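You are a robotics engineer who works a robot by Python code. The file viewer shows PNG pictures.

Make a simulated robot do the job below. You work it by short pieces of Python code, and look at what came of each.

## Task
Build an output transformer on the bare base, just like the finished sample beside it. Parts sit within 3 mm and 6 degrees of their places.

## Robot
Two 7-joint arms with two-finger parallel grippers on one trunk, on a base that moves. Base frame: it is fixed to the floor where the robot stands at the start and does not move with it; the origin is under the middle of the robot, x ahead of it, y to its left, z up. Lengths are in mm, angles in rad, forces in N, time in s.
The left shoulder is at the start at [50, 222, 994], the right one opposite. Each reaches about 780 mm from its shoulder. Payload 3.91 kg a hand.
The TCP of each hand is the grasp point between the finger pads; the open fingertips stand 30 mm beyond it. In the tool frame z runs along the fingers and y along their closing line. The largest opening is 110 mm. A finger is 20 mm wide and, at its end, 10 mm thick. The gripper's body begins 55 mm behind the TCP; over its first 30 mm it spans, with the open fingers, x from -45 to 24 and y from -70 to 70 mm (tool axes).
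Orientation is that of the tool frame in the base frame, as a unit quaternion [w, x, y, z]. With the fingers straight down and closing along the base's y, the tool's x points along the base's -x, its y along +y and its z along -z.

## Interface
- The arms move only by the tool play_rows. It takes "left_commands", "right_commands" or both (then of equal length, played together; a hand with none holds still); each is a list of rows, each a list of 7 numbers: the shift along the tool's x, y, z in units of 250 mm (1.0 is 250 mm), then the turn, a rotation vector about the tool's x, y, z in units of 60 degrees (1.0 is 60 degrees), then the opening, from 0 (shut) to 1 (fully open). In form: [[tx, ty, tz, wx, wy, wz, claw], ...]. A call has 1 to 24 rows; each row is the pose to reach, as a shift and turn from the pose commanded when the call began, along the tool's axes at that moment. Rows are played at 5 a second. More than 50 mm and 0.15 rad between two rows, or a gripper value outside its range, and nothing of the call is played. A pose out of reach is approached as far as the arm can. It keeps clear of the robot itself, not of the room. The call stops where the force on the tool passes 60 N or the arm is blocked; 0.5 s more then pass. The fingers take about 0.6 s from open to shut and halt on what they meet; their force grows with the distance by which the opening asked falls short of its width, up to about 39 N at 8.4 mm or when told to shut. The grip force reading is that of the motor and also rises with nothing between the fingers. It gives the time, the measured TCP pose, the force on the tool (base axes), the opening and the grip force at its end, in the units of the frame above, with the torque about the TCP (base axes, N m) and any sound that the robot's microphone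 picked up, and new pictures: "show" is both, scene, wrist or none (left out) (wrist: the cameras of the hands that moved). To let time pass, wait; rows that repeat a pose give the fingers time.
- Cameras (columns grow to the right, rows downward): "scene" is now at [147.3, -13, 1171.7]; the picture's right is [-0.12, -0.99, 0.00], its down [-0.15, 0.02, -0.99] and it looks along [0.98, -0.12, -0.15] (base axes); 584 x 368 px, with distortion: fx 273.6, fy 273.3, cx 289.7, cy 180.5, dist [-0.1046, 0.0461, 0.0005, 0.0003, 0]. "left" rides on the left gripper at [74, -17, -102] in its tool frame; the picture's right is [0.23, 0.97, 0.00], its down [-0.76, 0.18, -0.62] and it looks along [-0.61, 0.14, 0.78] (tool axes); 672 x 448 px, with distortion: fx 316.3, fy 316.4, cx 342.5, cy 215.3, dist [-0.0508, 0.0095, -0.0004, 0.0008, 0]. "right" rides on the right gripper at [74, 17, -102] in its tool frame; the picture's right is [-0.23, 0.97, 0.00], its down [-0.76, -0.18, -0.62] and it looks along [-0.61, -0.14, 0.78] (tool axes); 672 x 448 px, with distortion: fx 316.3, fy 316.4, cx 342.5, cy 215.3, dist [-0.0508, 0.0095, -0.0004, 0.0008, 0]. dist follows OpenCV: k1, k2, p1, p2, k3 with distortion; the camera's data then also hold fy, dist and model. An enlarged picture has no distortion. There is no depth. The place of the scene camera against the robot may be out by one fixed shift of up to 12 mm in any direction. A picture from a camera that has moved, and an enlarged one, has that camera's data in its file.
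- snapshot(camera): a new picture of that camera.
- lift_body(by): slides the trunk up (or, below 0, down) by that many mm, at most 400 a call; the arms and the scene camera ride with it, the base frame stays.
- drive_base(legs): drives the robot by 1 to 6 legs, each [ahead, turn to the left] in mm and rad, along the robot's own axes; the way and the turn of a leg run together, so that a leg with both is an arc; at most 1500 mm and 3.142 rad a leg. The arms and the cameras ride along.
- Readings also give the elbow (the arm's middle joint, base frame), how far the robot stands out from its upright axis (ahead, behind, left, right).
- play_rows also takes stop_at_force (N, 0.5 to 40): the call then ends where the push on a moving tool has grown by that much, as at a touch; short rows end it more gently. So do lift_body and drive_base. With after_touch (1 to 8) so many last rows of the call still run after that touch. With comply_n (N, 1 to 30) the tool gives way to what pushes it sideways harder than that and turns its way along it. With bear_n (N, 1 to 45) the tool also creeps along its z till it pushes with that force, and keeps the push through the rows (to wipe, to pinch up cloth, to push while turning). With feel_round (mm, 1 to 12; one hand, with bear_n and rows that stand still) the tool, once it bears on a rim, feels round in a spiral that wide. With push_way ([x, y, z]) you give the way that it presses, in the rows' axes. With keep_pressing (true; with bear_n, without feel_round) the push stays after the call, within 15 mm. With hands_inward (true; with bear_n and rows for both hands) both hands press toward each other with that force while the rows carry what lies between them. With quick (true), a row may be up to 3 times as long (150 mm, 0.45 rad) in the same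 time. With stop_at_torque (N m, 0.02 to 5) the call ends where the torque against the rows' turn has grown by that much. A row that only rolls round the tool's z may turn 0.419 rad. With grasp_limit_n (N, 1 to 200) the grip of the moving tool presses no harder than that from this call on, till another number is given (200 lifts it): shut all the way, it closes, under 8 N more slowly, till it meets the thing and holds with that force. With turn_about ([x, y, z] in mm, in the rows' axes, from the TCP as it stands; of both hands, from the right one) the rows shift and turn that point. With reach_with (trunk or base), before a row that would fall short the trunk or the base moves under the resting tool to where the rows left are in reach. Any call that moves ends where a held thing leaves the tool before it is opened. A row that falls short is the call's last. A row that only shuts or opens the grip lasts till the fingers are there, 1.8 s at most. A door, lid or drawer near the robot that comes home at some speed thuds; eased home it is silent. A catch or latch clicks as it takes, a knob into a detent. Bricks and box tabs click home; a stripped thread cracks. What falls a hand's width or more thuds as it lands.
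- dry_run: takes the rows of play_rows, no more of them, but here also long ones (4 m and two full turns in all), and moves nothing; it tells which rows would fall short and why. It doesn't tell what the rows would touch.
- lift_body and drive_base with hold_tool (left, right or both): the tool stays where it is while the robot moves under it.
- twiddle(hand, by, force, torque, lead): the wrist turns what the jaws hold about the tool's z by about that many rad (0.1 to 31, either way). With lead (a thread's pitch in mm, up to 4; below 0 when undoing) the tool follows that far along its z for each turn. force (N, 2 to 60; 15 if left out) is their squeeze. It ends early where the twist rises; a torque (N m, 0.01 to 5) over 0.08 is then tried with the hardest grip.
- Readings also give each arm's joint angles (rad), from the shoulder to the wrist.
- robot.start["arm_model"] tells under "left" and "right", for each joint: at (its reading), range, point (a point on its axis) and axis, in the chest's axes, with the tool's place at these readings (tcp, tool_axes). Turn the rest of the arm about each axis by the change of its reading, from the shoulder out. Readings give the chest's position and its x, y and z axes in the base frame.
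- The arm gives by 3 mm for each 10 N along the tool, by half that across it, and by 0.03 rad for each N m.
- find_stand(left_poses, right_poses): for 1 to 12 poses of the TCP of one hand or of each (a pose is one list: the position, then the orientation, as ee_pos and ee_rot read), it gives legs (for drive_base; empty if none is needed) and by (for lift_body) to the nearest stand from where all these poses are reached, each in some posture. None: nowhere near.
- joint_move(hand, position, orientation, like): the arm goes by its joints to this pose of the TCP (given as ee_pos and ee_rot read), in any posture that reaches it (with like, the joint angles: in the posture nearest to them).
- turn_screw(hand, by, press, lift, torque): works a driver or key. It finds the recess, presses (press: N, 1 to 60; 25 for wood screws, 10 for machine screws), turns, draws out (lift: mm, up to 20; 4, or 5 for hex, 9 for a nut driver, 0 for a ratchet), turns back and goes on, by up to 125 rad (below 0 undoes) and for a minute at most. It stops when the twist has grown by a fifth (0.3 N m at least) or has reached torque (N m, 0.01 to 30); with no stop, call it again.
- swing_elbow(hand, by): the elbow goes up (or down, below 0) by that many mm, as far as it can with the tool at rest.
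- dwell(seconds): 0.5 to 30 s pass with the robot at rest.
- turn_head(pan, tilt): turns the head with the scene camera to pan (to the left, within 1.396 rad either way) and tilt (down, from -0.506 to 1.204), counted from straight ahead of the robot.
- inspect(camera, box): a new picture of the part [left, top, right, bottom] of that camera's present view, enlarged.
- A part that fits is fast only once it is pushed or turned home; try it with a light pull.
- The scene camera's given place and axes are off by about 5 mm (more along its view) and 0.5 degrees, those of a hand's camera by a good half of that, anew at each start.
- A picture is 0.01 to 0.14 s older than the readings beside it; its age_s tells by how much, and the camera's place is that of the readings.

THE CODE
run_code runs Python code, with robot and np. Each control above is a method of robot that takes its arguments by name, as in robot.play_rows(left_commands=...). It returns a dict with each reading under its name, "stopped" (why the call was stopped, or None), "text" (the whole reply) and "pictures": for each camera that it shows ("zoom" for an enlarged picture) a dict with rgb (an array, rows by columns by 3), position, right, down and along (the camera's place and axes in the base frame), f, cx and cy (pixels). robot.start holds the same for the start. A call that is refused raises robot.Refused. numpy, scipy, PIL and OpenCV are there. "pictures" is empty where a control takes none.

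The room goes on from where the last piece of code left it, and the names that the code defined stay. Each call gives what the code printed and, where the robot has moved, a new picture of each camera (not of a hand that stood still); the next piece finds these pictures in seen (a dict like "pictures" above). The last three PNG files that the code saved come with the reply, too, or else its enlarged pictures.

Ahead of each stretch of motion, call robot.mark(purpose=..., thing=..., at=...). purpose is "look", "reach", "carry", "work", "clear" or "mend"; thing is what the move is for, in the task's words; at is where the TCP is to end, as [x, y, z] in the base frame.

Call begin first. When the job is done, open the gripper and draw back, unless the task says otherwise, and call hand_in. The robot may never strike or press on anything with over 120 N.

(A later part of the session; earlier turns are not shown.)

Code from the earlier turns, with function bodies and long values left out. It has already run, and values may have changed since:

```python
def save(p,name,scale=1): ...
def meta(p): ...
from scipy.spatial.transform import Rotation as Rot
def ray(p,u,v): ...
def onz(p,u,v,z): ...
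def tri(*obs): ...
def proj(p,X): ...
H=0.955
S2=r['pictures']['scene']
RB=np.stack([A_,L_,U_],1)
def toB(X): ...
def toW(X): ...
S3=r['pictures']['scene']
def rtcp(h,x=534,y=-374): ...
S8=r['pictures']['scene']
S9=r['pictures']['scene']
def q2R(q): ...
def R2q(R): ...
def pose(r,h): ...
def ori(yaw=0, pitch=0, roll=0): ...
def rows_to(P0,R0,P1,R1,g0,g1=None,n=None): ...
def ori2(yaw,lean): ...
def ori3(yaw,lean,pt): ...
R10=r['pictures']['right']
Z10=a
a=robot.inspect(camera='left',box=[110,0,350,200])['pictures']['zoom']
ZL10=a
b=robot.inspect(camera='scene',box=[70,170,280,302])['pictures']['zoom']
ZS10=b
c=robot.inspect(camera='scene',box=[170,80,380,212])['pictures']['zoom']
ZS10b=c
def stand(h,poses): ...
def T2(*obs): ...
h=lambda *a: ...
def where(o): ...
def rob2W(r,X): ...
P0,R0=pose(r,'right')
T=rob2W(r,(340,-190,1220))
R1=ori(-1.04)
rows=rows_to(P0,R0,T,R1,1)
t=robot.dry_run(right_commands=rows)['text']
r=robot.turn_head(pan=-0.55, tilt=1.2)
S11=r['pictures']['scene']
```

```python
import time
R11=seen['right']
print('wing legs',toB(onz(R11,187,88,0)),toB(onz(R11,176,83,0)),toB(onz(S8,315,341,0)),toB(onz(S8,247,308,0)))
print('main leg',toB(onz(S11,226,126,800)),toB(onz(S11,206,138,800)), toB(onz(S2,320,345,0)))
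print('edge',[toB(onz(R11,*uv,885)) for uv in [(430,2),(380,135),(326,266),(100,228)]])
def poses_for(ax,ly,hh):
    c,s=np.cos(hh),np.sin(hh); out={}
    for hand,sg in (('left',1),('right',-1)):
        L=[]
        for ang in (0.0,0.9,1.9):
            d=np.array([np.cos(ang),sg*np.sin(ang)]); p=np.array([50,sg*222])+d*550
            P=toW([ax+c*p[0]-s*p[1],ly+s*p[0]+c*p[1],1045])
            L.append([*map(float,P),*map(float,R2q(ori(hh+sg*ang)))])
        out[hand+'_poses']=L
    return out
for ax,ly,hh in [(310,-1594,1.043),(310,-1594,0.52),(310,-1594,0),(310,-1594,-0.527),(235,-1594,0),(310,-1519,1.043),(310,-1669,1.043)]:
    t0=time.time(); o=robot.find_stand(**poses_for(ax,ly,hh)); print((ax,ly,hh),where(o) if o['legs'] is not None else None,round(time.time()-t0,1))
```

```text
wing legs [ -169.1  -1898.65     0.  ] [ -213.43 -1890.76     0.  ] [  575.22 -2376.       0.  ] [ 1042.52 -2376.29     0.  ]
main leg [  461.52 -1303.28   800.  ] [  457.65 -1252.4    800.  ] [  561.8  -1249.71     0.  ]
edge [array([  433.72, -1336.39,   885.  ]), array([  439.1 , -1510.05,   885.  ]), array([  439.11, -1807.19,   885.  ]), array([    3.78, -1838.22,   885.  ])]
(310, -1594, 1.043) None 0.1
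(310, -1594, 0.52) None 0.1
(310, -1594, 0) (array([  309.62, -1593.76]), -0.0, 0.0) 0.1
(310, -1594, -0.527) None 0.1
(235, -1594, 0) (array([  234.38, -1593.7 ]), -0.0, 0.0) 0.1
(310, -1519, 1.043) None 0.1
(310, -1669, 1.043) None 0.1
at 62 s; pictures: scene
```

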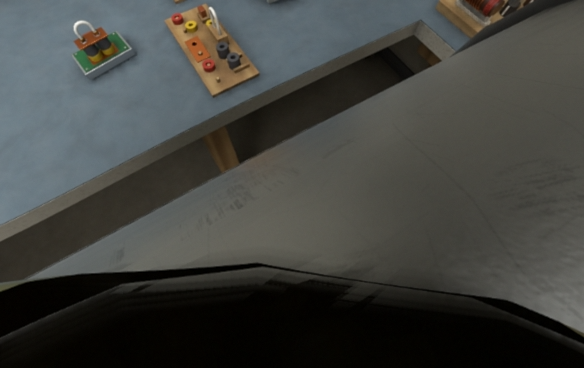

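```python
def poses_for(ax,ly,hh,rad=550,angs=(0.0,0.9,1.9)):
    c,s=np.cos(hh),np.sin(hh); out={}
    for hand,sg in (('left',1),('right',-1)):
        L=[]
        for ang in angs:
            d=np.array([np.cos(ang),sg*np.sin(ang)]); p=np.array([50,sg*222])+d*rad
            P=toW([ax+c*p[0]-s*p[1],ly+s*p[0]+c*p[1],1045])
            L.append([*map(float,P),*map(float,R2q(ori(hh+sg*ang)))])
        out[hand+'_poses']=L
    return out
for rad in (550,500):
  for ax,ly,hh in [(10,-1219,1.043),(10,-1219,0.52),(10,-1219,-0.527),(310,-1594,1.043),(310,-1594,0.78),(310,-1594,0.52),(310,-1594,0.26),(310,-1594,-0.527),(310,-1594,-1.05),(310,-1669,1.043),(310,-1669,0.52),(310,-1669,0),(235,-1594,1.043),(235,-1594,0.52),(235,-1519,1.043),(235,-1519,0.52),(385,-1594,0),(310,-1519,0)]:
    o=robot.find_stand(**poses_for(ax,ly,hh,rad)); print(rad,(ax,ly,hh),where(o) if o['legs'] is not None else None)
```

```text
550 (10, -1219, 1.043) (array([   10.75, -1217.91]), 1.04, 0.0)
550 (10, -1219, 0.52) (array([   10.75, -1217.91]), 0.52, 0.0)
550 (10, -1219, -0.527) (array([   10.75, -1217.91]), -0.53, 0.0)
550 (310, -1594, 1.043) None
550 (310, -1594, 0.78) None
550 (310, -1594, 0.52) None
550 (310, -1594, 0.26) None
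550 (310, -1594, -0.527) None
550 (310, -1594, -1.05) None
550 (310, -1669, 1.043) None
550 (310, -1669, 0.52) None
550 (310, -1669, 0) None
550 (235, -1594, 1.043) (array([  234.38, -1593.7 ]), 1.04, 0.0)
550 (235, -1594, 0.52) (array([  234.38, -1593.7 ]), 0.52, 0.0)
550 (235, -1519, 1.043) (array([  234.63, -1518.74]), 1.04, 0.0)
550 (235, -1519, 0.52) (array([  234.63, -1518.74]), 0.52, 0.0)
550 (385, -1594, 0) None
550 (310, -1519, 0) None
500 (10, -1219, 1.043) (array([   11.06, -1142.91]), 1.04, 0.0)
500 (10, -1219, 0.52) (array([   10.75, -1217.91]), 0.52, 0.0)
500 (10, -1219, -0.527) (array([   10.75, -1217.91]), -0.53, 0.0)
500 (310, -1594, 1.043) None
500 (310, -1594, 0.78) None
500 (310, -1594, 0.52) None
500 (310, -1594, 0.26) (array([  309.62, -1593.76]), -0.0, 0.0)
500 (310, -1594, -0.527) None
500 (310, -1594, -1.05) None
500 (310, -1669, 1.043) None
500 (310, -1669, 0.52) None
500 (310, -1669, 0) None
500 (235, -1594, 1.043) (array([  234.63, -1518.74]), 1.04, 0.0)
500 (235, -1594, 0.52) (array([  234.38, -1593.7 ]), 0.52, 0.0)
500 (235, -1519, 1.043) (array([  234.94, -1443.72]), 1.04, 0.0)
500 (235, -1519, 0.52) (array([  234.63, -1518.74]), 0.52, 0.0)
500 (385, -1594, 0) None
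500 (310, -1519, 0) None
at 62 s; pictures: scene
```

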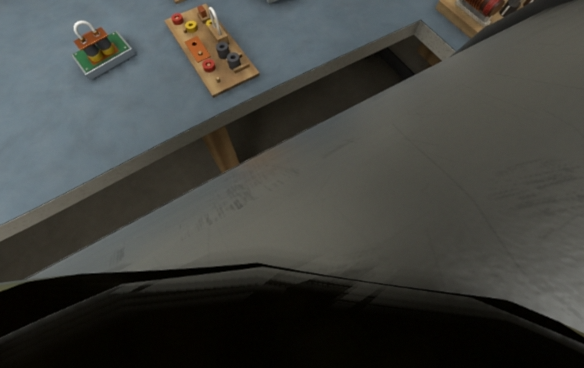

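```python
pl=[((980,-1703,925),ori(-np.pi/2)),((980,-1703,1150),ori(-np.pi/2))]
pk=[((520,-1375,925),ori(0)),((720,-1375,925),ori(0)),((620,-1375,1150),ori(0))]
print(where(stand('right',[((975,-1703,925),ori(0,0))])))
print(where(stand('right',pl)))
print(where(stand('right',pl+pk)))
for a_ in (960,1000,1020):
    print(a_,where(stand('right',[((a_,-1703,925),ori(-np.pi/2)),((a_,-1703,1150),ori(-np.pi/2))]+pk)))
for z in (905,912): print([toB(onz(Z10,*h(*uv),z)) for uv in [(565,404),(903,5),(596,308),(664,78)]])
print('wall',[toB(onz(R10,*uv,885)) for uv in [(414,0),(437,85),(459,172)]])
print('leg',T2((S9,313,330),(S3,252,300)))
```

```text
(array([  309.62, -1593.76]), 1.04, -300.0)
(array([  234.38, -1593.7 ]), 1.04, 0.0)
(array([  234.38, -1593.7 ]), 1.04, 0.0)
960 (array([  234.38, -1593.7 ]), 1.04, 0.0)
1000 {'stopped': None, 'text': 'legs: None\nby: None', 'legs': None, 'by': None}
1020 {'stopped': None, 'text': 'legs: None\nby: None', 'legs': None, 'by': None}
[array([  933.1 , -1742.54,   905.  ]), array([ 1003.42, -1741.69,   905.  ]), array([  943.07, -1736.21,   905.  ]), array([  965.18, -1720.93,   905.  ])]
[array([  929.18, -1737.13,   912.  ]), array([  998.21, -1736.3 ,   912.  ]), array([  938.97, -1730.92,   912.  ]), array([  960.67, -1715.92,   912.  ])]
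wall [array([ 1060.16, -1790.59,   885.  ]), array([ 1061.89, -1993.2 ,   885.  ]), array([ 1062.7 , -2390.53,   885.  ])]
leg (array([  613.34, -1283.55,   417.13]), [42.5, 42.5])
at 62 s; pictures: scene
```

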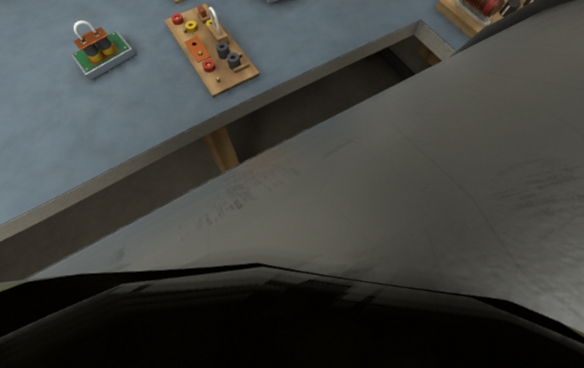

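```python
def poses_for(ax,ly,hh,rad=510,z=1300):
    c,s=np.cos(hh),np.sin(hh); out={}
    for hand,sg in (('left',1),('right',-1)):
        L=[]
        for ang in (0.0,0.9,1.9):
            d=np.array([np.cos(ang),sg*np.sin(ang)]); p=np.array([50,sg*222])+d*rad
            Pb=[min(ax+c*p[0]-s*p[1],990),ly+s*p[0]+c*p[1],z]
            L.append([*map(float,toW(Pb)),*map(float,R2q(ori(hh+sg*ang,0.0)))])
        out[hand+'_poses']=L
    return out
for ax in (235,310,385):
  for ly in (-1444,-1519,-1594,-1669):
    s=''
    for hh in (-0.79,0,0.52,1.043,1.567):
        o=robot.find_stand(**poses_for(ax,ly,hh,540,1200))
        if o['legs'] is None: s+='   None                 '
        else: w=where(o); s+=f'  ({w[0][0]:.0f},{w[0][1]:.0f},{w[1]:.2f},{w[2]:.0f})'
    print(ax,ly,s)
```

```text
235 -1444    None                    None                    None                    None                    None                 
235 -1519    None                    None                    None                    None                    None                 
235 -1594    None                    None                    None                    None                    None                 
235 -1669    None                    None                    None                    None                    None                 
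310 -1444    None                    None                    None                    None                    None                 
310 -1519    None                    None                    None                    None                    None                 
310 -1594    None                    None                    None                    None                    None                 
310 -1669    None                    None                    None                    None                    None                 
385 -1444    None                    None                    None                    None                    None                 
385 -1519    None                    None                    None                    None                    None                 
385 -1594    None                    None                    None                    None                    None                 
385 -1669    None                    None                    None                    None                    None
at 62 s; pictures: scene
```

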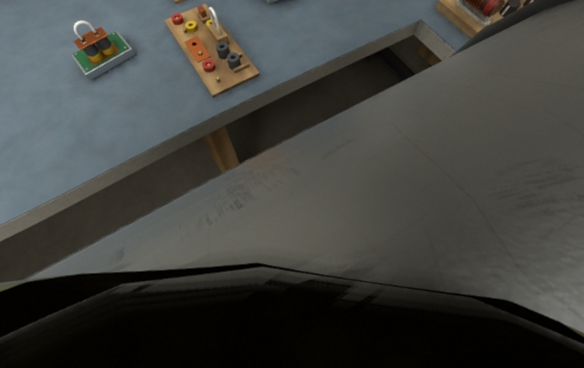

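```python
for rad,z in [(520,1200),(500,1200),(480,1200),(530,1150),(510,1150)]:
    o=robot.find_stand(**poses_for(10,-1219,0.52,rad,z)); print(rad,z,where(o) if o['legs'] is not None else None)
for ax in (235,310,385):
  for ly in (-1444,-1519,-1594,-1669):
    s=''
    for hh in (-0.79,0,0.52,1.043,1.567):
        o=robot.find_stand(**poses_for(ax,ly,hh,515,1170))
        if o['legs'] is None: s+='   None                 '
        else: w=where(o); s+=f'  ({w[0][0]:.0f},{w[0][1]:.0f},{w[1]:.2f},{w[2]:.0f})'
    print(ax,ly,s)
```

```text
520 1200 (array([   10.75, -1217.91]), 0.52, 0.0)
500 1200 (array([   10.75, -1217.91]), 0.52, 0.0)
480 1200 (array([   10.75, -1217.91]), 0.52, 0.0)
530 1150 (array([   10.75, -1217.91]), 0.52, 0.0)
510 1150 (array([   10.75, -1217.91]), 0.52, 0.0)
235 -1444    None                   (235,-1444,-0.00,0)  (235,-1444,0.52,0)  (235,-1444,1.04,0)  (235,-1444,1.57,0)
235 -1519    None                   (235,-1519,-0.00,0)  (235,-1519,0.52,0)  (235,-1519,1.04,0)  (235,-1519,1.57,0)
235 -1594    None                   (234,-1594,-0.00,0)  (234,-1594,0.52,0)  (234,-1594,1.04,0)  (234,-1594,1.57,0)
235 -1669    None                    None                    None                    None                   (234,-1669,1.57,0)
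310 -1444    None                    None                    None                    None                    None                 
310 -1519    None                    None                    None                    None                    None                 
310 -1594    None                   (310,-1594,-0.00,0)   None                    None                    None                 
310 -1669    None                    None                    None                    None                    None                 
385 -1444    None                    None                    None                    None                    None                 
385 -1519    None                    None                    None                    None                    None                 
385 -1594    None                    None                    None                    None                    None                 
385 -1669    None                    None                    None                    None                    None
at 62 s; pictures: scene
```

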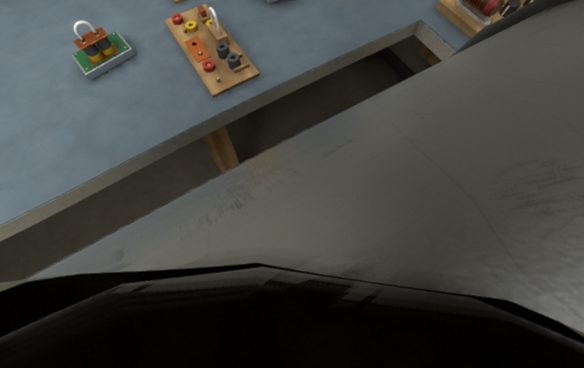

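```python
from scipy.optimize import least_squares
AM=robot.start['arm_model']['right']
def fk(q,AM=AM):
    R=np.eye(3);t=np.zeros(3);pts=[]
    for i in range(7):
        p=np.array(AM['point'][i]);a=np.array(AM['axis'][i]);a=a/np.linalg.norm(a)
        pts.append(R@p+t)
        Ri=Rot.from_rotvec(a*(q[i]-AM['at'][i])).as_matrix()
        t=t+R@(p-Ri@p);R=R@Ri
    return np.array(pts),R@np.array(AM['tcp'])+t,R@np.array(AM['tool_axes']).T
lo,hi=np.array(AM['range']).T
RBr=Rot.from_matrix(RB)
def swivel(pts):
    S,E,W=pts[1],pts[3],pts[5];u=(W-S)/np.linalg.norm(W-S);e=E-S-u*((E-S)@u)
    rt=np.cross(u,[0,0,1]);rt/=np.linalg.norm(rt);up=np.cross(rt,u)
    return np.arctan2(e@up,e@rt)
def ik(st,Pb,Rw,sw,q0):
    C=np.array([st[0],st[1],st[3]]);Rc=Rot.from_euler('z',st[2])
    Pl=Rc.inv().apply(np.array(Pb)-C);Rl=Rc.inv()*RBr.inv()*Rw
    def f(q):
        pts,p,R=fk(q)
        return np.r_[p-Pl,300*(Rot.from_matrix(R)*Rl.inv()).as_rotvec(),5*(swivel(pts)-sw)]
    s=least_squares(f,np.clip(q0,lo+.01,hi-.01),bounds=(lo,hi))
    pts,_,_=fk(s.x)
    return s.x,np.linalg.norm(s.fun[:6]),Rc.apply(pts)+C,swivel(pts)
uu,vv=np.meshgrid(np.linspace(0,1,60),np.linspace(0,1,30))
pTL,pTR,pBL=np.array([818,-1717,1131.]),np.array([700,-2109,1131.]),np.array([668,-1671,885.])
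POST=pTL+uu.reshape(-1,1)*(pTR-pTL)+vv.reshape(-1,1)*(pBL-pTL)
def segd(P,a,b):
    t=np.clip((P-a)@(b-a)/((b-a)@(b-a)),0,1);return np.linalg.norm(P-a-t[:,None]*(b-a),axis=1).min()
def clr(pts): return min(segd(POST,pts[3],pts[5]),segd(POST,pts[1],pts[3]))
q0=np.array(r['right_joint angles'])
for st in [(235,-1594,1.04,1235),(255,-1560,1.2,1235),(255,-1520,1.2,1235),(255,-1480,1.2,1235),(280,-1540,1.2,1235)]:
    print(st)
    for sw in (0.3,0.8,1.2,1.57):
        q,e,pts,s=ik(st,(977,-1700,942),ori(-np.pi/2),sw,q0)
        q2,e2,pts2,s2=ik(st,(977,-1700,1130),ori(-np.pi/2),sw,q)
        q3,e3,pts3,s3=ik(st,(530,-1375,930),ori(0),sw,q0)
        print('  sw',sw,'place',q,round(e,1),round(s,2),'clr',round(clr(pts)),'| hover',q2,round(e2,1),'| pick',q3,round(e3,1),round(s3,2))
```

```text
(235, -1594, 1.04, 1235)
  sw 0.3 place [ 0.15  1.53 -0.5   0.97 -1.4   1.26 -1.14] 0.0 0.3 clr 54 | hover [ 0.09  1.85 -0.29  1.   -1.23  1.57 -1.16] 0.0 | pick [ 1.64  0.7  -2.08  2.12 -1.78  1.15 -0.64] 0.0 0.3
  sw 0.8 place [ 2.1   1.54 -2.57  0.97 -1.28  1.2  -1.16] 0.1 0.43 clr 62 | hover [-0.14  2.07 -0.51  1.   -0.78  1.36 -1.29] 0.0 | pick [ 2.01  0.41 -2.54  2.12 -1.58  0.71 -0.58] 0.0 0.8
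  sw 1.2 place [ 2.1   1.53 -2.57  0.97 -1.28  1.2  -1.16] 0.3 0.43 clr 62 | hover [-0.34  2.23 -0.7   1.   -0.39  1.26 -1.45] 0.0 | pick [ 2.03  0.38 -2.57  2.12 -1.57  0.68 -0.58] 0.0 0.84
  sw 1.57 place [ 2.09  1.53 -2.57  0.97 -1.27  1.2  -1.16] 0.4 0.43 clr 62 | hover [-0.53  2.35 -0.88  1.   -0.    1.22 -1.64] 0.0 | pick [ 2.03  0.38 -2.57  2.12 -1.57  0.68 -0.58] 0.1 0.84
(255, -1560, 1.2, 1235)
  sw 0.3 place [ 1.63  1.93 -1.98  1.11 -1.42  1.24 -1.21] 0.0 0.3 clr 55 | hover [ 0.9   2.06 -1.13  1.14 -1.23  1.55 -1.23] 0.0 | pick [ 1.67  0.92 -2.2   2.39 -1.95  1.16 -0.41] 0.0 0.3
  sw 0.8 place [ 0.83  1.86 -1.65  1.11 -0.95  0.99 -1.32] 0.0 0.8 clr 83 | hover [ 0.44  2.18 -1.16  1.14 -0.79  1.32 -1.38] 0.0 | pick [ 1.98  0.69 -2.57  2.39 -1.91  0.86 -0.28] 0.0 0.64
  sw 1.2 place [ 0.12  1.88 -1.32  1.11 -0.49  0.85 -1.52] 0.0 1.2 clr 99 | hover [ 0.11  2.25 -1.23  1.14 -0.39  1.2  -1.57] 0.0 | pick [ 1.98  0.69 -2.57  2.39 -1.91  0.86 -0.28] 0.1 0.64
  sw 1.57 place [-0.42  1.95 -1.13  1.11 -0.    0.8  -1.78] 0.0 1.57 clr 110 | hover [-0.18  2.31 -1.33  1.14 -0.    1.16 -1.78] 0.0 | pick [ 1.98  0.69 -2.57  2.39 -1.91  0.86 -0.27] 0.1 0.64
(255, -1520, 1.2, 1235)
  sw 0.3 place [ 1.64  1.97 -1.99  1.04 -1.41  1.25 -1.32] 0.0 0.3 clr 51 | hover [ 0.96  2.09 -1.2   1.07 -1.23  1.56 -1.34] 0.0 | pick [ 1.67  1.01 -2.27  2.51 -2.06  1.18 -0.36] 0.7 0.3
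  sw 0.8 place [ 0.98  1.89 -1.81  1.04 -0.93  1.02 -1.43] 0.0 0.8 clr 79 | hover [ 0.51  2.17 -1.26  1.07 -0.78  1.34 -1.48] 0.0 | pick [ 1.92  0.83 -2.57  2.51 -2.06  0.97 -0.23] 0.7 0.55
  sw 1.2 place [ 0.34  1.87 -1.54  1.04 -0.48  0.89 -1.62] 0.0 1.2 clr 97 | hover [ 0.19  2.23 -1.34  1.07 -0.39  1.23 -1.66] 0.0 | pick [ 1.92  0.83 -2.57  2.51 -2.06  0.97 -0.23] 0.7 0.55
  sw 1.57 place [-0.25  1.9  -1.3   1.04 -0.    0.84 -1.86] 0.0 1.57 clr 110 | hover [-0.1   2.26 -1.44  1.07 -0.    1.19 -1.86] 0.0 | pick [ 1.92  0.83 -2.57  2.51 -2.06  0.97 -0.23] 0.7 0.55
(255, -1480, 1.2, 1235)
  sw 0.3 place [ 1.67  2.   -2.01  0.94 -1.39  1.26 -1.45] 0.0 0.3 clr 48 | hover [ 1.    2.1  -1.26  0.97 -1.23  1.57 -1.46] 0.0 | pick [ 1.47  1.13 -2.15  2.51 -2.11  1.24 -0.46] 28.6 0.22
  sw 0.8 place [ 1.12  1.91 -1.95  0.94 -0.9   1.06 -1.55] 0.0 0.8 clr 77 | hover [ 0.59  2.16 -1.36  0.97 -0.78  1.37 -1.59] 0.0 | pick [ 1.84  0.94 -2.57  2.51 -2.1   1.   -0.3 ] 28.6 0.5
  sw 1.2 place [ 0.56  1.85 -1.78  0.94 -0.46  0.94 -1.72] 0.0 1.2 clr 95 | hover [ 0.27  2.19 -1.45  0.97 -0.38  1.27 -1.75] 0.0 | pick [ 1.84  0.94 -2.57  2.51 -2.1   1.   -0.3 ] 28.6 0.5
  sw 1.57 place [-0.04  1.84 -1.52  0.94 -0.    0.9  -1.93] 0.0 1.57 clr 109 | hover [-0.02  2.2  -1.55  0.97 -0.    1.24 -1.93] 0.0 | pick [ 1.84  0.94 -2.57  2.51 -2.1   1.   -0.3 ] 28.6 0.5
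(280, -1540, 1.2, 1235)
  sw 0.3 place [ 1.58  2.04 -1.94  1.25 -1.45  1.23 -1.19] 0.0 0.3 clr 58 | hover [ 0.99  2.17 -1.22  1.27 -1.23  1.53 -1.22] 0.0 | pick [ 1.66  0.85 -2.23  2.47 -2.02  1.17 -0.25] 0.0 0.3
  sw 0.8 place [ 0.91  1.96 -1.74  1.25 -0.99  0.95 -1.3 ] 0.0 0.8 clr 90 | hover [ 0.53  2.26 -1.26  1.27 -0.8   1.28 -1.38] 0.0 | pick [ 1.96  0.6  -2.57  2.47 -2.01  0.85 -0.07] 0.0 0.66
  sw 1.2 place [ 0.29  1.95 -1.5   1.25 -0.52  0.79 -1.52] 0.0 1.2 clr 107 | hover [ 0.19  2.33 -1.33  1.27 -0.4   1.14 -1.59] 0.0 | pick [ 1.96  0.6  -2.57  2.47 -2.01  0.85 -0.07] 0.1 0.66
  sw 1.57 place [-0.25  1.99 -1.3   1.25 -0.    0.73 -1.83] 0.0 1.57 clr 120 | hover [-0.11  2.37 -1.42  1.27 -0.    1.1  -1.83] 0.0 | pick [ 1.96  0.6  -2.57  2.47 -2.01  0.85 -0.07] 0.1 0.66
at 62 s; pictures: none, as the robot has not moved
```

```python
for st in [(280,-1570,0.62,1235),(280,-1570,0.75,1235),(255,-1570,0.8,1235),(255,-1520,0.8,1235),(280,-1500,0.65,1235),(240,-1560,0.85,1235),(310,-1594,0,1235)]:
    print(st)
    for sw in (0.0,0.3,0.6,1.2):
        q,e,pts,s=ik(st,(977,-1700,942),ori(-np.pi/2),sw,q0)
        q2,e2,pts2,s2=ik(st,(977,-1700,1130),ori(-np.pi/2),sw,q)
        q3,e3,pts3,s3=ik(st,(530,-1375,930),ori(0),sw,q0)
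        q4,e4,pts4,s4=ik(st,(942,-1686,952),ori(-np.pi/2),sw,q)
        print('  sw',sw,'place',q,round(e,1),round(s,2),'clr',round(clr(pts)),round(clr(pts4)),'| hover',q2,round(e2,1),'| pick',round(e3,1),round(s3,2))
```

```text
(280, -1570, 0.62, 1235)
  sw 0.0 place [ 1.23  1.03 -1.36  0.96 -1.66  1.4  -1.03] 0.0 0.0 clr 36 39 | hover [ 1.86  1.05 -1.75  0.99 -1.49  1.71 -1.02] 0.0 | pick 0.0 0.0
  sw 0.3 place [ 1.5   1.03 -1.86  0.96 -1.4   1.26 -1.04] 0.0 0.3 clr 58 62 | hover [ 2.1   1.   -2.22  0.99 -1.23  1.57 -1.05] 0.0 | pick 0.0 0.3
  sw 0.6 place [ 1.71  0.96 -2.31  0.96 -1.11  1.13 -1.09] 0.0 0.6 clr 75 76 | hover [ 2.24  0.91 -2.57  0.99 -1.    1.46 -1.11] 0.0 | pick 0.0 0.6
  sw 1.2 place [ 1.81  0.89 -2.57  0.96 -0.91  1.05 -1.14] 0.0 0.8 clr 82 79 | hover [ 2.24  0.91 -2.57  0.99 -1.    1.46 -1.11] 0.1 | pick 0.0 1.2
(280, -1570, 0.75, 1235)
  sw 0.0 place [ 0.99  1.26 -1.12  1.11 -1.68  1.4  -1.  ] 0.0 0.0 clr 37 39 | hover [ 2.08  1.28 -1.97  1.13 -1.48  1.71 -0.99] 0.0 | pick 0.0 -0.0
  sw 0.3 place [ 1.5   1.27 -1.86  1.11 -1.42  1.24 -1.  ] 0.0 0.3 clr 63 65 | hover [ 2.44  1.18 -2.57  1.13 -1.23  1.55 -1.03] 0.0 | pick 0.0 0.3
  sw 0.6 place [ 1.88  1.18 -2.48  1.11 -1.15  1.09 -1.05] 0.0 0.6 clr 82 77 | hover [ 2.44  1.18 -2.57  1.13 -1.23  1.55 -1.03] 0.0 | pick 0.0 0.6
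  sw 1.2 place [ 1.92  1.16 -2.57  1.11 -1.1   1.06 -1.07] 0.1 0.66 clr 84 77 | hover [ 2.44  1.18 -2.57  1.13 -1.23  1.55 -1.03] 0.1 | pick 0.0 1.18
(255, -1570, 0.8, 1235)
  sw 0.0 place [ 1.    1.25 -1.11  0.96 -1.66  1.4  -1.1 ] 0.0 0.0 clr 34 37 | hover [ 2.08  1.28 -1.98  0.99 -1.49  1.71 -1.08] 0.0 | pick 0.0 0.0
  sw 0.3 place [ 1.44  1.27 -1.8   0.96 -1.4   1.26 -1.1 ] 0.0 0.3 clr 55 59 | hover [ 2.4   1.19 -2.55  0.99 -1.23  1.57 -1.11] 0.0 | pick 0.0 0.3
  sw 0.6 place [ 1.8   1.2  -2.4   0.96 -1.11  1.13 -1.15] 0.0 0.6 clr 72 71 | hover [ 2.4   1.18 -2.57  0.99 -1.22  1.57 -1.12] 0.1 | pick 0.0 0.6
  sw 1.2 place [ 1.87  1.16 -2.57  0.96 -1.01  1.08 -1.18] 0.1 0.7 clr 76 71 | hover [ 2.4   1.18 -2.57  0.99 -1.22  1.57 -1.12] 0.2 | pick 0.0 1.06
(255, -1520, 0.8, 1235)
  sw 0.0 place [ 0.83  1.31 -0.93  0.93 -1.66  1.4  -1.2 ] 0.0 -0.0 clr 32 34 | hover [ 2.24  1.34 -2.16  0.96 -1.5   1.71 -1.19] 0.0 | pick 0.0 0.0
  sw 0.3 place [ 1.38  1.35 -1.73  0.93 -1.39  1.26 -1.21] 0.0 0.3 clr 51 55 | hover [ 2.49  1.28 -2.57  0.96 -1.33  1.62 -1.21] 0.0 | pick 0.0 0.3
  sw 0.6 place [ 1.83  1.28 -2.44  0.93 -1.11  1.13 -1.26] 0.0 0.6 clr 67 62 | hover [ 2.49  1.28 -2.57  0.96 -1.33  1.62 -1.21] 0.1 | pick 0.0 0.6
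  sw 1.2 place [ 1.89  1.26 -2.57  0.93 -1.04  1.11 -1.28] 0.1 0.67 clr 70 62 | hover [ 2.48  1.28 -2.57  0.96 -1.32  1.62 -1.21] 0.2 | pick 0.0 0.97
(280, -1500, 0.65, 1235)
  sw 0.0 place [ 1.08  1.2  -1.2   0.98 -1.66  1.4  -1.17] 0.0 0.0 clr 33 35 | hover [ 2.    1.22 -1.9   1.01 -1.49  1.71 -1.15] 0.0 | pick 0.0 0.0
  sw 0.3 place [ 1.47  1.21 -1.83  0.98 -1.4   1.26 -1.17] 0.0 0.3 clr 53 56 | hover [ 2.31  1.14 -2.45  1.01 -1.23  1.57 -1.19] 0.0 | pick 0.0 0.3
  sw 0.6 place [ 1.78  1.14 -2.38  0.98 -1.12  1.12 -1.22] 0.0 0.6 clr 70 70 | hover [ 2.36  1.11 -2.57  1.01 -1.16  1.53 -1.2 ] 0.0 | pick 0.0 0.6
  sw 1.2 place [ 1.86  1.09 -2.57  0.98 -0.99  1.07 -1.25] 0.1 0.73 clr 75 70 | hover [ 2.36  1.11 -2.57  1.01 -1.16  1.53 -1.2 ] 0.1 | pick 0.0 1.18
(240, -1560, 0.85, 1235)
  sw 0.0 place [ 0.92  1.29 -1.01  0.87 -1.65  1.4  -1.18] 0.0 0.0 clr 32 35 | hover [ 2.16  1.31 -2.07  0.9  -1.5   1.71 -1.17] 0.0 | pick 0.0 0.0
  sw 0.3 place [ 1.37  1.31 -1.73  0.87 -1.38  1.27 -1.19] 0.0 0.3 clr 50 55 | hover [ 2.43  1.24 -2.57  0.9  -1.28  1.6  -1.19] 0.0 | pick 0.0 0.3
  sw 0.6 place [ 1.76  1.25 -2.38  0.87 -1.09  1.15 -1.23] 0.0 0.6 clr 65 65 | hover [ 2.43  1.24 -2.57  0.9  -1.28  1.6  -1.19] 0.1 | pick 0.0 0.6
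  sw 1.2 place [ 1.85  1.21 -2.57  0.87 -0.98  1.11 -1.26] 0.1 0.72 clr 69 65 | hover [ 2.43  1.24 -2.57  0.9  -1.27  1.6  -1.19] 0.2 | pick 0.0 0.96
(310, -1594, 0, 1235)
  sw 0.0 place [ 1.34 -0.16 -0.33  0.14 -2.86  1.4  -1.36] 41.9 0.0 clr 26 30 | hover [ 1.64 -0.17 -0.26  0.14 -2.86  1.7  -1.37] 39.5 | pick 20.2 -0.53
  sw 0.3 place [ 1.41 -0.12 -1.71  0.14 -1.48  1.32 -1.31] 41.9 0.3 clr 26 30 | hover [ 1.64 -0.17 -0.26  0.14 -2.86  1.7  -1.37] 39.5 | pick 20.2 -0.53
  sw 0.6 place [ 1.44 -0.12 -2.09  0.14 -1.09  1.3  -1.32] 41.9 0.61 clr 26 30 | hover [ 1.64 -0.17 -0.26  0.14 -2.86  1.7  -1.37] 39.5 | pick 20.2 -0.52
  sw 1.2 place [ 1.46 -0.15 -2.57  0.14 -0.61  1.27 -1.34] 41.9 1.2 clr 26 30 | hover [ 1.77 -0.15 -2.57  0.14 -0.54  1.58 -1.35] 39.5 | pick 20.2 -0.51
at 62 s; pictures: none, as the robot has not moved
```

```python
x,y,hh=r['robot x, y, heading']; print(toB([x,y,0]))
tgt=toW([280,-1578,0]); hd=np.arctan2(tgt[1]-y,tgt[0]-x); print(np.hypot(*(tgt[:2]-[x,y])))
robot.mark(purpose="reach", thing="the parts and the bare base", at=list(rob2W({'robot x, y, heading':[tgt[0],tgt[1],H+0.7]},(340,-190,1220))))
r=robot.drive_base(legs=[[0,hd-hh]])
x,y,hh=r['robot x, y, heading']; print(r['stopped'],toB([x,y,0]),hh-H)
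b0=toB([x,y,0]); hr=hh-H
for i,j in [(5,0),(6,0),(5,1),(7,-1),(4,2),(7,0)]:
    ax=b0[0]+75*(i*np.cos(hr)-j*np.sin(hr)); ly=b0[1]+75*(i*np.sin(hr)+j*np.cos(hr)); s=''
    for k in range(0,5):
        o=robot.find_stand(**poses_for(ax,ly,hr+k*np.pi/6,515,1170))
        if o['legs'] is None: s+='   None                 '
        else: w=where(o); s+=f'  ({w[0][0]:.0f},{w[0][1]:.0f},{w[1]:.2f},{w[2]:.0f})'
    print(round(ax),round(ly),s)
```

```text
[   10.75 -1217.91     0.  ]
449.62843248252045
None [   13.72 -1218.13     0.  ] -0.9209999999999999
241 -1517    None                   (241,-1517,-0.40,0)  (241,-1517,0.13,0)  (241,-1517,0.65,0)   None                 
286 -1576    None                    None                   (286,-1576,0.13,0)   None                    None                 
300 -1471    None                    None                    None                    None                    None                 
272 -1682    None                    None                    None                    None                    None                 
315 -1366    None                    None                    None                    None                    None                 
331 -1636    None                    None                    None                    None                    None
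at 65 s; pictures: scene, right, left
```

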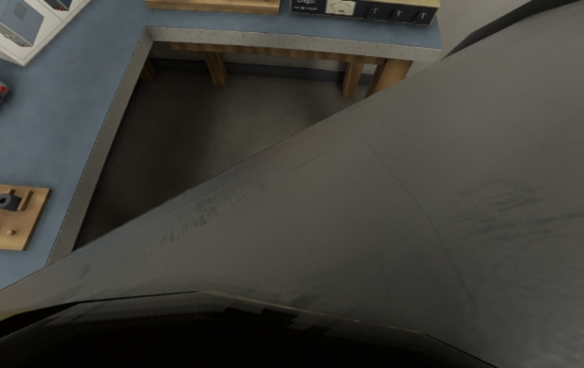

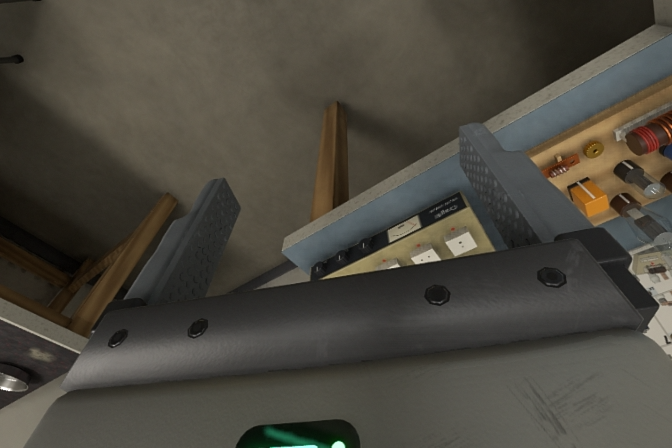

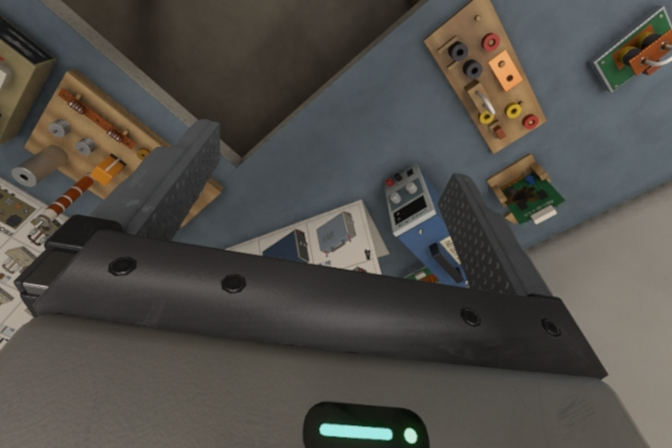

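```python
L12=seen['left']
ZL12a=robot.inspect(camera='left',box=[365,225,477,300])['pictures']['zoom']; save(ZL12a,'a.png',2)
ZL12b=robot.inspect(camera='left',box=[400,0,640,160])['pictures']['zoom']; save(ZL12b,'b.png',2)
for st in [(228,-1610,1.3,1235),(228,-1610,1.45,1235),(228,-1580,1.3,1235)]:
    print(st)
    for sw in (0.3,0.6,0.9,1.2):
        q,e,pts,s=ik(st,(977,-1700,942),ori(-np.pi/2),sw,np.array([1,1.9,-1.6,1,-1,1,-1.3]))
        q2,e2,pts2,s2=ik(st,(977,-1700,1130),ori(-np.pi/2),sw,q)
        q3,e3,pts3,s3=ik(st,(530,-1375,930),ori(0),sw,q0)
        print('  sw',sw,'place',q,round(e,1),round(s,2),'clr',round(clr(pts)),'| hover',q2,round(e2,1),'| pick',q3,round(e3,1),round(s3,2))
# how does the row IK drift?  compare with least-norm stepping
def step_ik(q,Pl,Rl,Wt=np.ones(7)):
    q=q.copy()
    for it in range(8):
        pts,p,R=fk(q); e=np.r_[(Pl-p)/1000,(Rl*Rot.from_matrix(R).inv()).as_rotvec()]
        if np.linalg.norm(e)<1e-5: break
        J=np.zeros((6,7))
        for i in range(7):
            d=np.zeros(7);d[i]=1e-5;_,p2,R2=fk(q+d);J[:,i]=np.r_[(p2-p)/1000,Rot.from_matrix(R2@R.T).as_rotvec()]/1e-5
        q=np.clip(q+Wt*(J.T@np.linalg.solve((J*Wt)@J.T+1e-5*np.eye(6),e)),lo,hi)
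    return q
def sim_line(qa,qb,n=30):
    _,pa,Ra=fk(qa);_,pb,Rb=fk(qb);Ra=Rot.from_matrix(Ra);Rb=Rot.from_matrix(Rb);w=(Ra.inv()*Rb).as_rotvec();q=np.array(qa)
    for t in np.linspace(0,1,n)[1:]: q=step_ik(q,pa+(pb-pa)*t,Ra*Rot.from_rotvec(w*t))
    return q
qa=[2.491,0.559,-1.576,1.553,-0.738,2.005,-1.948];qb=[1.871,0.194,-2.084,0.337,-1.566,1.251,-1.044];qc=[2.396,0.885,-1.894,2.058,-0.974,1.642,-1.002]
print(sim_line(qa,qb),qb,sim_line(qb,qc),qc,sep='\n'); print([swivel(fk(q)[0]) for q in (qa,qb,qc)])
```

```text
(228, -1610, 1.3, 1235)
  sw 0.3 place [ 1.69  1.9  -2.03  0.96 -1.4   1.26 -1.23] 0.0 0.3 clr 51 | hover [ 0.89  2.03 -1.13  0.99 -1.23  1.57 -1.24] 0.0 | pick [ 1.69  1.05 -2.18  2.28 -1.87  1.15 -0.57] 0.0 0.3
  sw 0.6 place [ 1.27  1.85 -1.9   0.96 -1.11  1.13 -1.28] 0.0 0.6 clr 67 | hover [ 0.61  2.08 -1.15  0.99 -0.96  1.44 -1.31] 0.0 | pick [ 2.    0.86 -2.57  2.28 -1.8   0.89 -0.48] 0.0 0.59
  sw 0.9 place [ 0.75  1.82 -1.67  0.96 -0.8   1.01 -1.37] 0.0 0.9 clr 79 | hover [ 0.36  2.14 -1.2   0.99 -0.68  1.33 -1.41] 0.0 | pick [ 2.    0.86 -2.57  2.28 -1.8   0.89 -0.48] 0.0 0.59
  sw 1.2 place [ 0.2   1.83 -1.4   0.96 -0.46  0.93 -1.51] 0.0 1.2 clr 89 | hover [ 0.12  2.18 -1.27  0.99 -0.39  1.26 -1.54] 0.0 | pick [ 2.    0.86 -2.57  2.28 -1.8   0.89 -0.48] 0.1 0.59
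(228, -1610, 1.45, 1235)
  sw 0.3 place [ 1.66  2.09 -2.    0.9  -1.39  1.27 -1.32] 0.0 0.3 clr 48 | hover [ 1.08  2.17 -1.35  0.93 -1.23  1.58 -1.33] 0.0 | pick [ 1.78  1.28 -2.32  2.39 -1.95  1.16 -0.53] 0.0 0.3
  sw 0.6 place [ 1.42  2.03 -2.06  0.9  -1.1   1.14 -1.37] 0.0 0.6 clr 63 | hover [ 0.85  2.2  -1.44  0.93 -0.96  1.46 -1.39] 0.0 | pick [ 1.99  1.2  -2.57  2.39 -1.93  1.06 -0.49] 0.0 0.41
  sw 0.9 place [ 1.15  1.97 -2.08  0.9  -0.79  1.03 -1.46] 0.0 0.9 clr 76 | hover [ 0.63  2.21 -1.53  0.93 -0.68  1.36 -1.49] 0.0 | pick [ 1.99  1.2  -2.57  2.39 -1.93  1.06 -0.49] 0.1 0.41
  sw 1.2 place [ 0.83  1.91 -2.06  0.9  -0.45  0.96 -1.59] 0.0 1.2 clr 87 | hover [ 0.41  2.21 -1.62  0.93 -0.38  1.29 -1.61] 0.0 | pick [ 1.99  1.2  -2.57  2.39 -1.93  1.06 -0.49] 0.1 0.41
(228, -1580, 1.3, 1235)
  sw 0.3 place [ 1.69  1.94 -2.04  0.92 -1.39  1.27 -1.31] 0.0 0.3 clr 48 | hover [ 0.94  2.05 -1.19  0.95 -1.23  1.58 -1.32] 0.0 | pick [ 1.71  1.12 -2.24  2.38 -1.94  1.16 -0.53] 0.0 0.3
  sw 0.6 place [ 1.34  1.88 -1.97  0.92 -1.1   1.14 -1.35] 0.0 0.6 clr 64 | hover [ 0.68  2.1  -1.23  0.95 -0.96  1.45 -1.38] 0.0 | pick [ 1.98  0.97 -2.57  2.38 -1.91  0.96 -0.45] 0.0 0.52
  sw 0.9 place [ 0.9   1.84 -1.82  0.92 -0.79  1.03 -1.44] 0.0 0.9 clr 77 | hover [ 0.43  2.14 -1.29  0.95 -0.68  1.35 -1.48] 0.0 | pick [ 1.98  0.97 -2.57  2.38 -1.91  0.96 -0.45] 0.0 0.52
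  sw 1.2 place [ 0.39  1.82 -1.6   0.92 -0.45  0.95 -1.57] 0.0 1.2 clr 88 | hover [ 0.19  2.17 -1.36  0.95 -0.38  1.28 -1.6 ] 0.0 | pick [ 1.98  0.97 -2.57  2.38 -1.91  0.96 -0.45] 0.1 0.52
[ 1.87  0.2  -2.06  0.34 -1.59  1.26 -1.04]
[1.871, 0.194, -2.084, 0.337, -1.566, 1.251, -1.044]
[ 2.38  0.89 -1.88  2.06 -0.98  1.65 -1.  ]
[2.396, 0.885, -1.894, 2.058, -0.974, 1.642, -1.002]
[np.float64(0.2607803189448863), np.float64(0.49371894429776036), np.float64(0.25977770904002306)]
at 65 s; pictures: a.png, b.png
```

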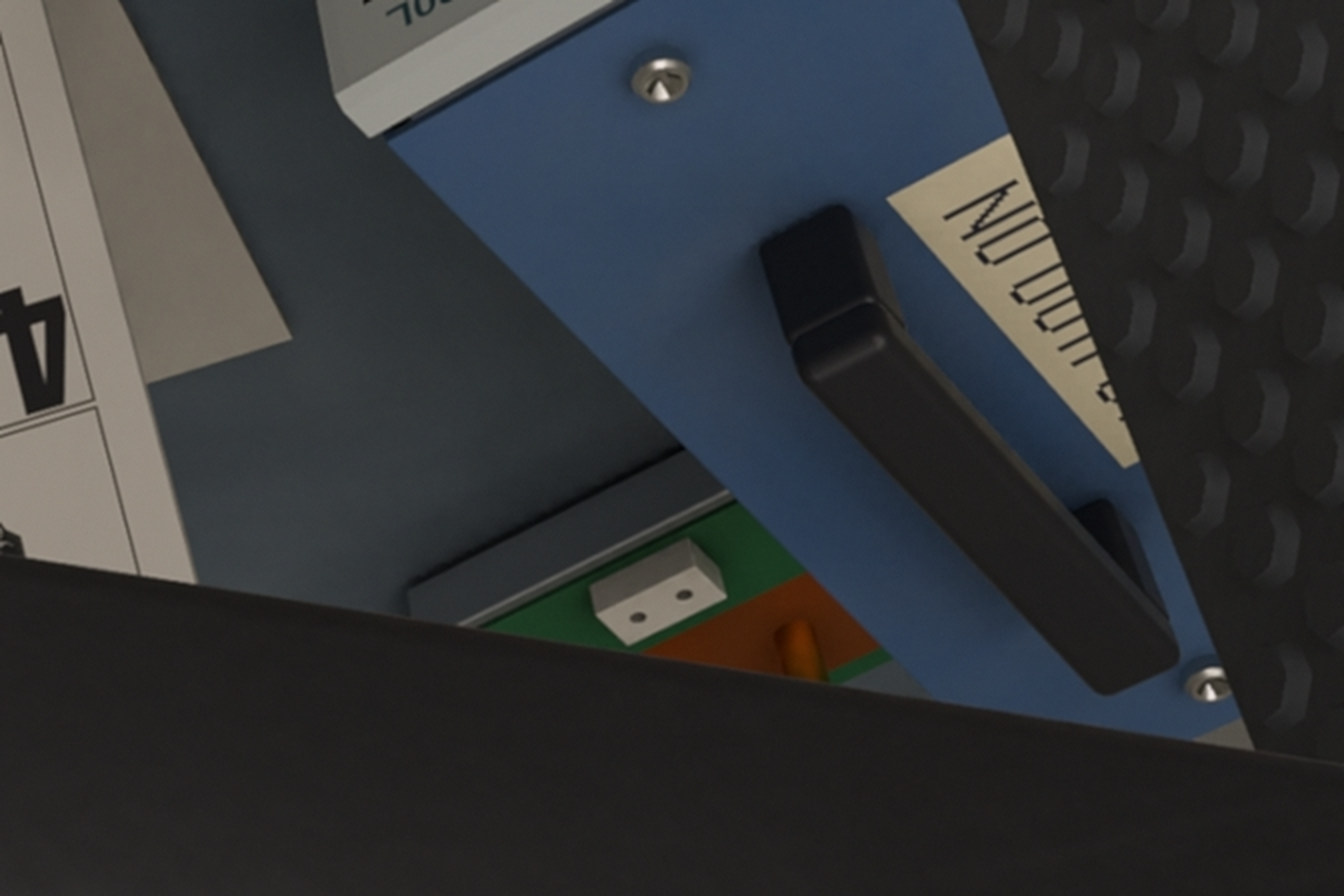

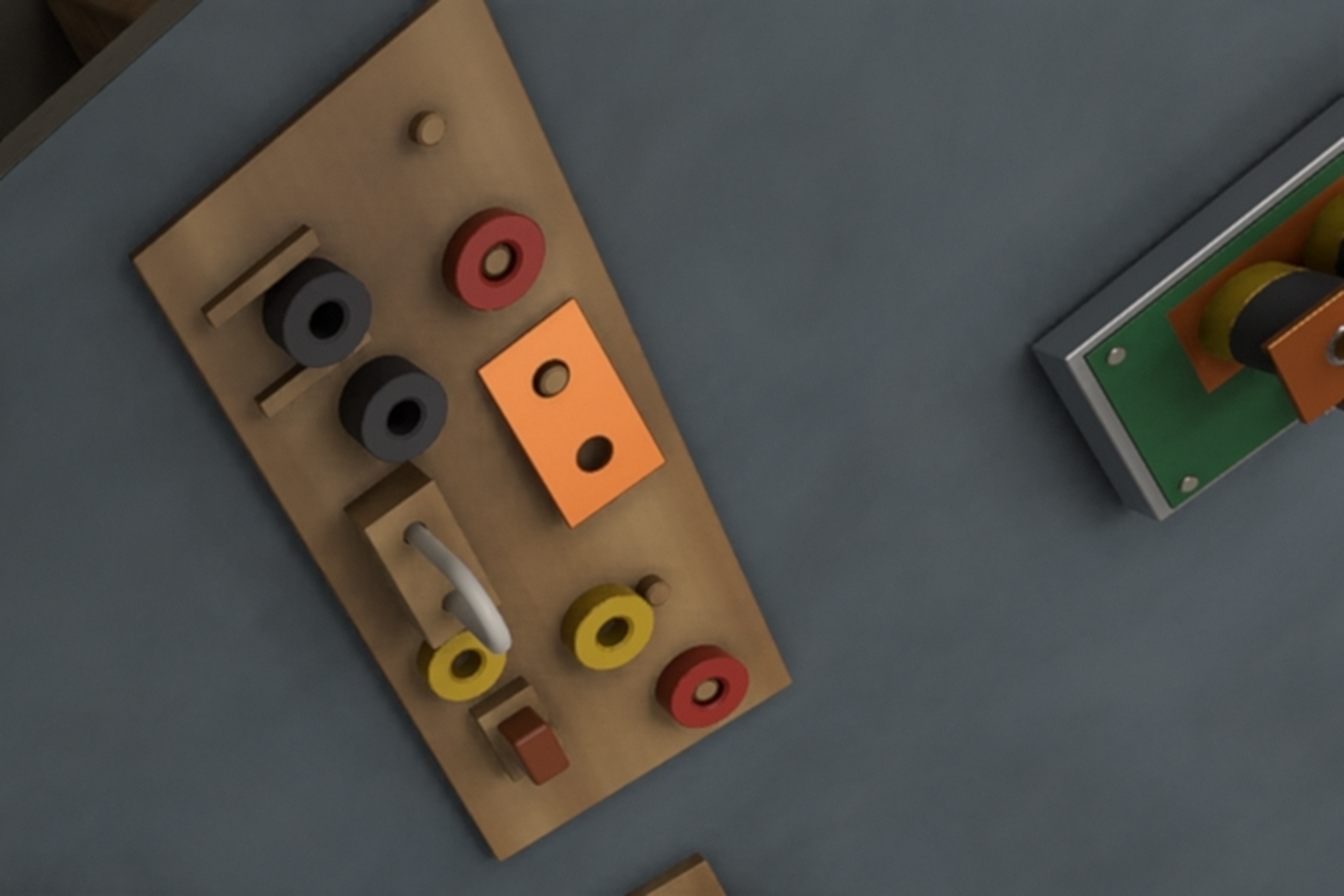

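```python
print('socket hole',T2((ZL12a,*h(638,617)),(Z10,*h(532,38))))
print('base corner low',T2((ZL12a,*h(408,588)),(Z10,*h(490,381))))
print('poster foot',T2((ZL12a,*h(290,338)),(R10,*h(620,124))))
print('psu back screw',T2((ZL12a,*h(1208,686)),(ZS10b,*h(439,255))), 'front',T2((ZL12a,*h(661,82)),(R10,*h(396,241))))
for n,a_,b_ in [('gray1',(363,149),(326,321)),('gray2',(397,277),(404,416)),('yelB',(398,503),(466,664)),('yelA',(510,572),(612,632)),('peg',(519,111),(429,130)),('red',(527,247),(497,262)),('cap',(411,606),(541,757))]:
    print(n,T2((ZL10,*h(*a_)),(ZL12b,*h(*b_))))
def sim_path(st,q,path,n=12):
    C=np.array([st[0],st[1],st[3]]);Rc=Rot.from_euler('z',st[2]);out=[];mx=0
    for (Pa,Ra),(Pb,Rb) in zip(path[:-1],path[1:]):
        w=(Ra.inv()*Rb).as_rotvec()
        for t in np.linspace(0,1,n)[1:]:
            P=np.array(Pa)+(np.array(Pb)-Pa)*t;R=Ra*Rot.from_rotvec(w*t)
            q=step_ik(q,Rc.inv().apply(P-C),Rc.inv()*RBr.inv()*R)
        pts=fk(q)[0];out.append((q,swivel(pts),clr(Rc.apply(pts)+C)))
    return out
for st in [(235,-1570,0.8,1235),(228,-1590,1.0,1235),(228,-1610,1.15,1235),(228,-1610,1.3,1235),(228,-1620,1.5,1235)]:
    print(st)
    for sw in (0.0,0.3,0.8):
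        q,e,pts,s=ik(st,(650,-1375,930),ori(0),sw,q0)
        o=sim_path(st,q,[((650,-1375,930),ori()),((650,-1375,1110),ori()),((975,-1690,1130),ori(-np.pi/2)),((975,-1700,942),ori(-np.pi/2))])
        print('  pick',q,round(s,2),' hover',o[1][0],round(o[1][1],2),' place',o[2][0],round(o[2][1],2),round(o[2][2]))
```

```text
socket hole (array([  963.58, -1718.07,   881.72]), [0.13, 0.13])
base corner low (array([  951.02, -1767.65,   854.83]), [0.59, 0.59])
poster foot (array([  862.29, -1741.19,   856.55]), [0.92, 0.92])
psu back screw (array([  868.05, -1576.83,  1037.48]), [6.29, 6.29]) front (array([  698.44, -1584.83,  1023.08]), [0.8, 0.8])
gray1 (array([  527.1 , -1379.86,   892.25]), [0.38, 0.38])
gray2 (array([  567.37, -1373.39,   892.12]), [0.75, 0.75])
yelB (array([  662.01, -1389.72,   879.78]), [0.86, 0.86])
yelA (array([  683.21, -1346.47,   879.57]), [0.72, 0.72])
peg (array([  506.33, -1331.81,   875.61]), [0.43, 0.43])
red (array([  550.36, -1331.  ,   878.4 ]), [0.48, 0.48])
cap (array([  703.02, -1384.59,   891.46]), [0.18, 0.18])
(235, -1570, 0.8, 1235)
  pick [ 1.32  0.72 -1.63  1.78 -1.8   1.39 -1.26] 0.0  hover [ 1.72  1.19 -1.45  0.83 -1.71  1.8  -1.15] -0.22  place [ 1.27  1.19 -1.52  0.79 -1.49  1.33 -1.18] 0.17 41
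  pick [ 1.61  0.66 -2.01  1.78 -1.63  1.16 -1.22] 0.3  hover [ 2.01  1.18 -1.97  0.83 -1.46  1.69 -1.15] 0.06  place [ 1.54  1.17 -2.02  0.79 -1.23  1.23 -1.2 ] 0.44 55
  pick [ 1.95  0.42 -2.51  1.78 -1.28  0.77 -1.28] 0.8  hover [ 2.28  1.09 -2.55  0.83 -1.12  1.55 -1.19] 0.42  place [ 1.75  1.1  -2.5   0.79 -0.93  1.12 -1.27] 0.75 66
(228, -1590, 1.0, 1235)
  pick [ 1.24  0.96 -1.55  1.88 -1.83  1.4  -1.2 ] 0.0  hover [ 1.63  1.48 -1.28  0.94 -1.78  1.85 -1.14] -0.31  place [ 1.21  1.47 -1.59  0.91 -1.36  1.25 -1.17] 0.33 53
  pick [ 1.64  0.91 -2.05  1.88 -1.67  1.15 -1.16] 0.3  hover [ 2.15  1.48 -1.89  0.94 -1.68  1.81 -1.13] -0.21  place [ 1.71  1.46 -2.2   0.91 -1.24  1.2  -1.19] 0.46 60
  pick [ 1.99  0.68 -2.57  1.88 -1.42  0.81 -1.17] 0.72  hover [ 2.67  1.43 -2.57  0.94 -1.53  1.73 -1.13] -0.04  place [ 1.97  1.42 -2.57  0.91 -1.13  1.15 -1.21] 0.57 65
(228, -1610, 1.15, 1235)
  pick [ 1.12  1.13 -1.42  1.95 -1.84  1.4  -1.17] 0.0  hover [ 1.42  1.7  -1.11  1.01 -1.72  1.84 -1.12] -0.26  place [ 1.23  1.67 -1.73  0.98 -1.25  1.18 -1.18] 0.46 63
  pick [ 1.67  1.09 -2.09  1.95 -1.7   1.15 -1.12] 0.3  hover [ 2.2   1.68 -1.73  1.01 -1.89  1.93 -1.15] -0.45  place [ 2.09  1.73 -2.36  0.98 -1.48  1.3  -1.15] 0.2 47
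  pick [ 2.01  0.91 -2.57  1.95 -1.53  0.89 -1.1 ] 0.62  hover [ 2.53  1.69 -1.98  1.01 -1.97  1.97 -1.16] -0.53  place [ 2.54  1.84 -2.52  0.98 -1.76  1.45 -1.16] -0.11 24
(228, -1610, 1.3, 1235)
  pick [ 0.63  1.34 -0.94  2.07 -1.88  1.4  -1.15] 0.0  hover [ 0.85  2.03 -1.12  1.02 -1.21  1.55 -1.22] 0.33  place [ 1.05  1.84 -1.81  0.98 -0.99  1.07 -1.3 ] 0.73 73
  pick [ 1.79  1.34 -2.24  2.07 -1.75  1.15 -1.09] 0.3  hover [ 1.93  1.87 -1.36  1.02 -1.98  1.97 -1.22] -0.54  place [ 2.12  2.   -2.08  0.98 -1.75  1.45 -1.22] -0.1 24
  pick [ 2.06  1.26 -2.57  2.07 -1.7   1.04 -1.07] 0.43  hover [ 1.93  1.87 -1.36  1.02 -1.98  1.97 -1.22] -0.54  place [ 2.12  2.   -2.08  0.98 -1.75  1.45 -1.22] -0.1 24
(228, -1620, 1.5, 1235)
  pick [ 2.21  1.79 -2.57  2.16 -1.89  1.35 -1.16] 0.07  hover [ 1.68  2.12 -1.18  0.95 -1.91  1.92 -1.31] -0.46  place [ 2.08  2.22 -1.8   0.91 -1.92  1.53 -1.35] -0.3 12
  pick [ 1.03  1.68 -1.5   2.16 -1.8   1.15 -1.1 ] 0.3  hover [ 1.26  2.19 -1.32  0.95 -1.42  1.67 -1.28] 0.09  place [ 1.69  2.15 -1.98  0.91 -1.43  1.29 -1.32] 0.25 44
  pick [-0.37  2.01 -0.38  2.16 -1.62  0.71 -1.03] 0.8  hover [ 0.66  2.24 -1.58  0.95 -0.67  1.35 -1.47] 0.91  place [ 1.04  1.98 -2.15  0.91 -0.6   0.99 -1.53] 1.07 82
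at 65 s; pictures: none, as the robot has not moved
```

```python
# scene camera shift (robot frame) from points fixed by the hand cameras
known=[((506.33,-1331.81,875.61),ZS10,h(835,569)),((527.1,-1379.86,892.25),ZS10,h(925,456)),((567.37,-1373.39,892.12),ZS10,h(875,398)),((683.21,-1346.47,879.57),ZS10,h(738,282)),((698.44,-1584.83,1023.08),ZS10b,h(597,380))]
def shifted(p,d): q=dict(p); q['position']=np.array(p['position'])+toW(d); return q
s=least_squares(lambda d:np.r_[np.concatenate([proj(shifted(p,d),toW(X))-uv for X,p,uv in known]),d/8],np.zeros(3)); dS=s.x; print(dS,s.fun)
print('poster TL',T2((R10,*h(848,301)),(shifted(ZS10b,dS),*h(712,72))))
print('handle front top',T2((ZL12a,*h(845,355)),(R10,*h(482,175))))
print('psu top FR',T2((ZL12a,*h(372,135)),(R10,*h(432,331))))
for n,uv,z in [('psu top BL',(365,267),1020),('handle back',(470,238),1048),('tube tip',(565,288),925),('poster BL',(782,606),857)]: print(n,toB(onz(shifted(ZS10b,dS),*h(*uv),z)))
print('wall',[toB(onz(R10,*uv,857)) for uv in [(414,0),(437,85),(459,172)]])
print('edge',[toB(onz(R11,*uv,857)) for uv in [(430,2),(380,135),(326,266),(100,228)]],[toB(onz(L12,*uv,857)) for uv in [(238,167),(426,2)]])
print([toB(onz(Z10,*h(*uv),873)) for uv in [(565,404),(903,5),(596,308),(664,78)]])
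```

```text
[-10.99  -4.62  -8.85] [ 0.22  0.67  0.29 -0.49  0.18  0.08  0.67  0.65 -1.36 -0.83 -1.37 -0.58
 -1.11]
poster TL (array([  825.56, -1734.98,  1117.64]), [0.92, 0.92])
handle front top (array([  741.84, -1583.28,  1046.24]), [2.26, 2.26])
psu top FR (array([  675.78, -1622.25,  1027.94]), [0.62, 0.62])
psu top BL [  892.05 -1544.31  1020.  ]
handle back [  835.48 -1585.44  1048.  ]
tube tip [  998.3  -1726.73   925.  ]
poster BL [  679.14 -1691.91   857.  ]
wall [array([ 1083.9 , -1814.49,   857.  ]), array([ 1085.75, -2031.21,   857.  ]), array([ 1086.62, -2456.2 ,   857.  ])]
edge [array([  440.5 , -1336.29,   857.  ]), array([  446.23, -1521.06,   857.  ]), array([  446.24, -1837.22,   857.  ]), array([  -16.95, -1870.24,   857.  ])] [array([  442.6 , -1839.45,   857.  ]), array([  439.81, -1381.66,   857.  ])]
[array([  951.02, -1767.26,   873.  ]), array([ 1027.22, -1766.34,   873.  ]), array([  961.82, -1760.41,   873.  ]), array([  985.78, -1743.84,   873.  ])]
at 65 s; pictures: none, as the robot has not moved
```

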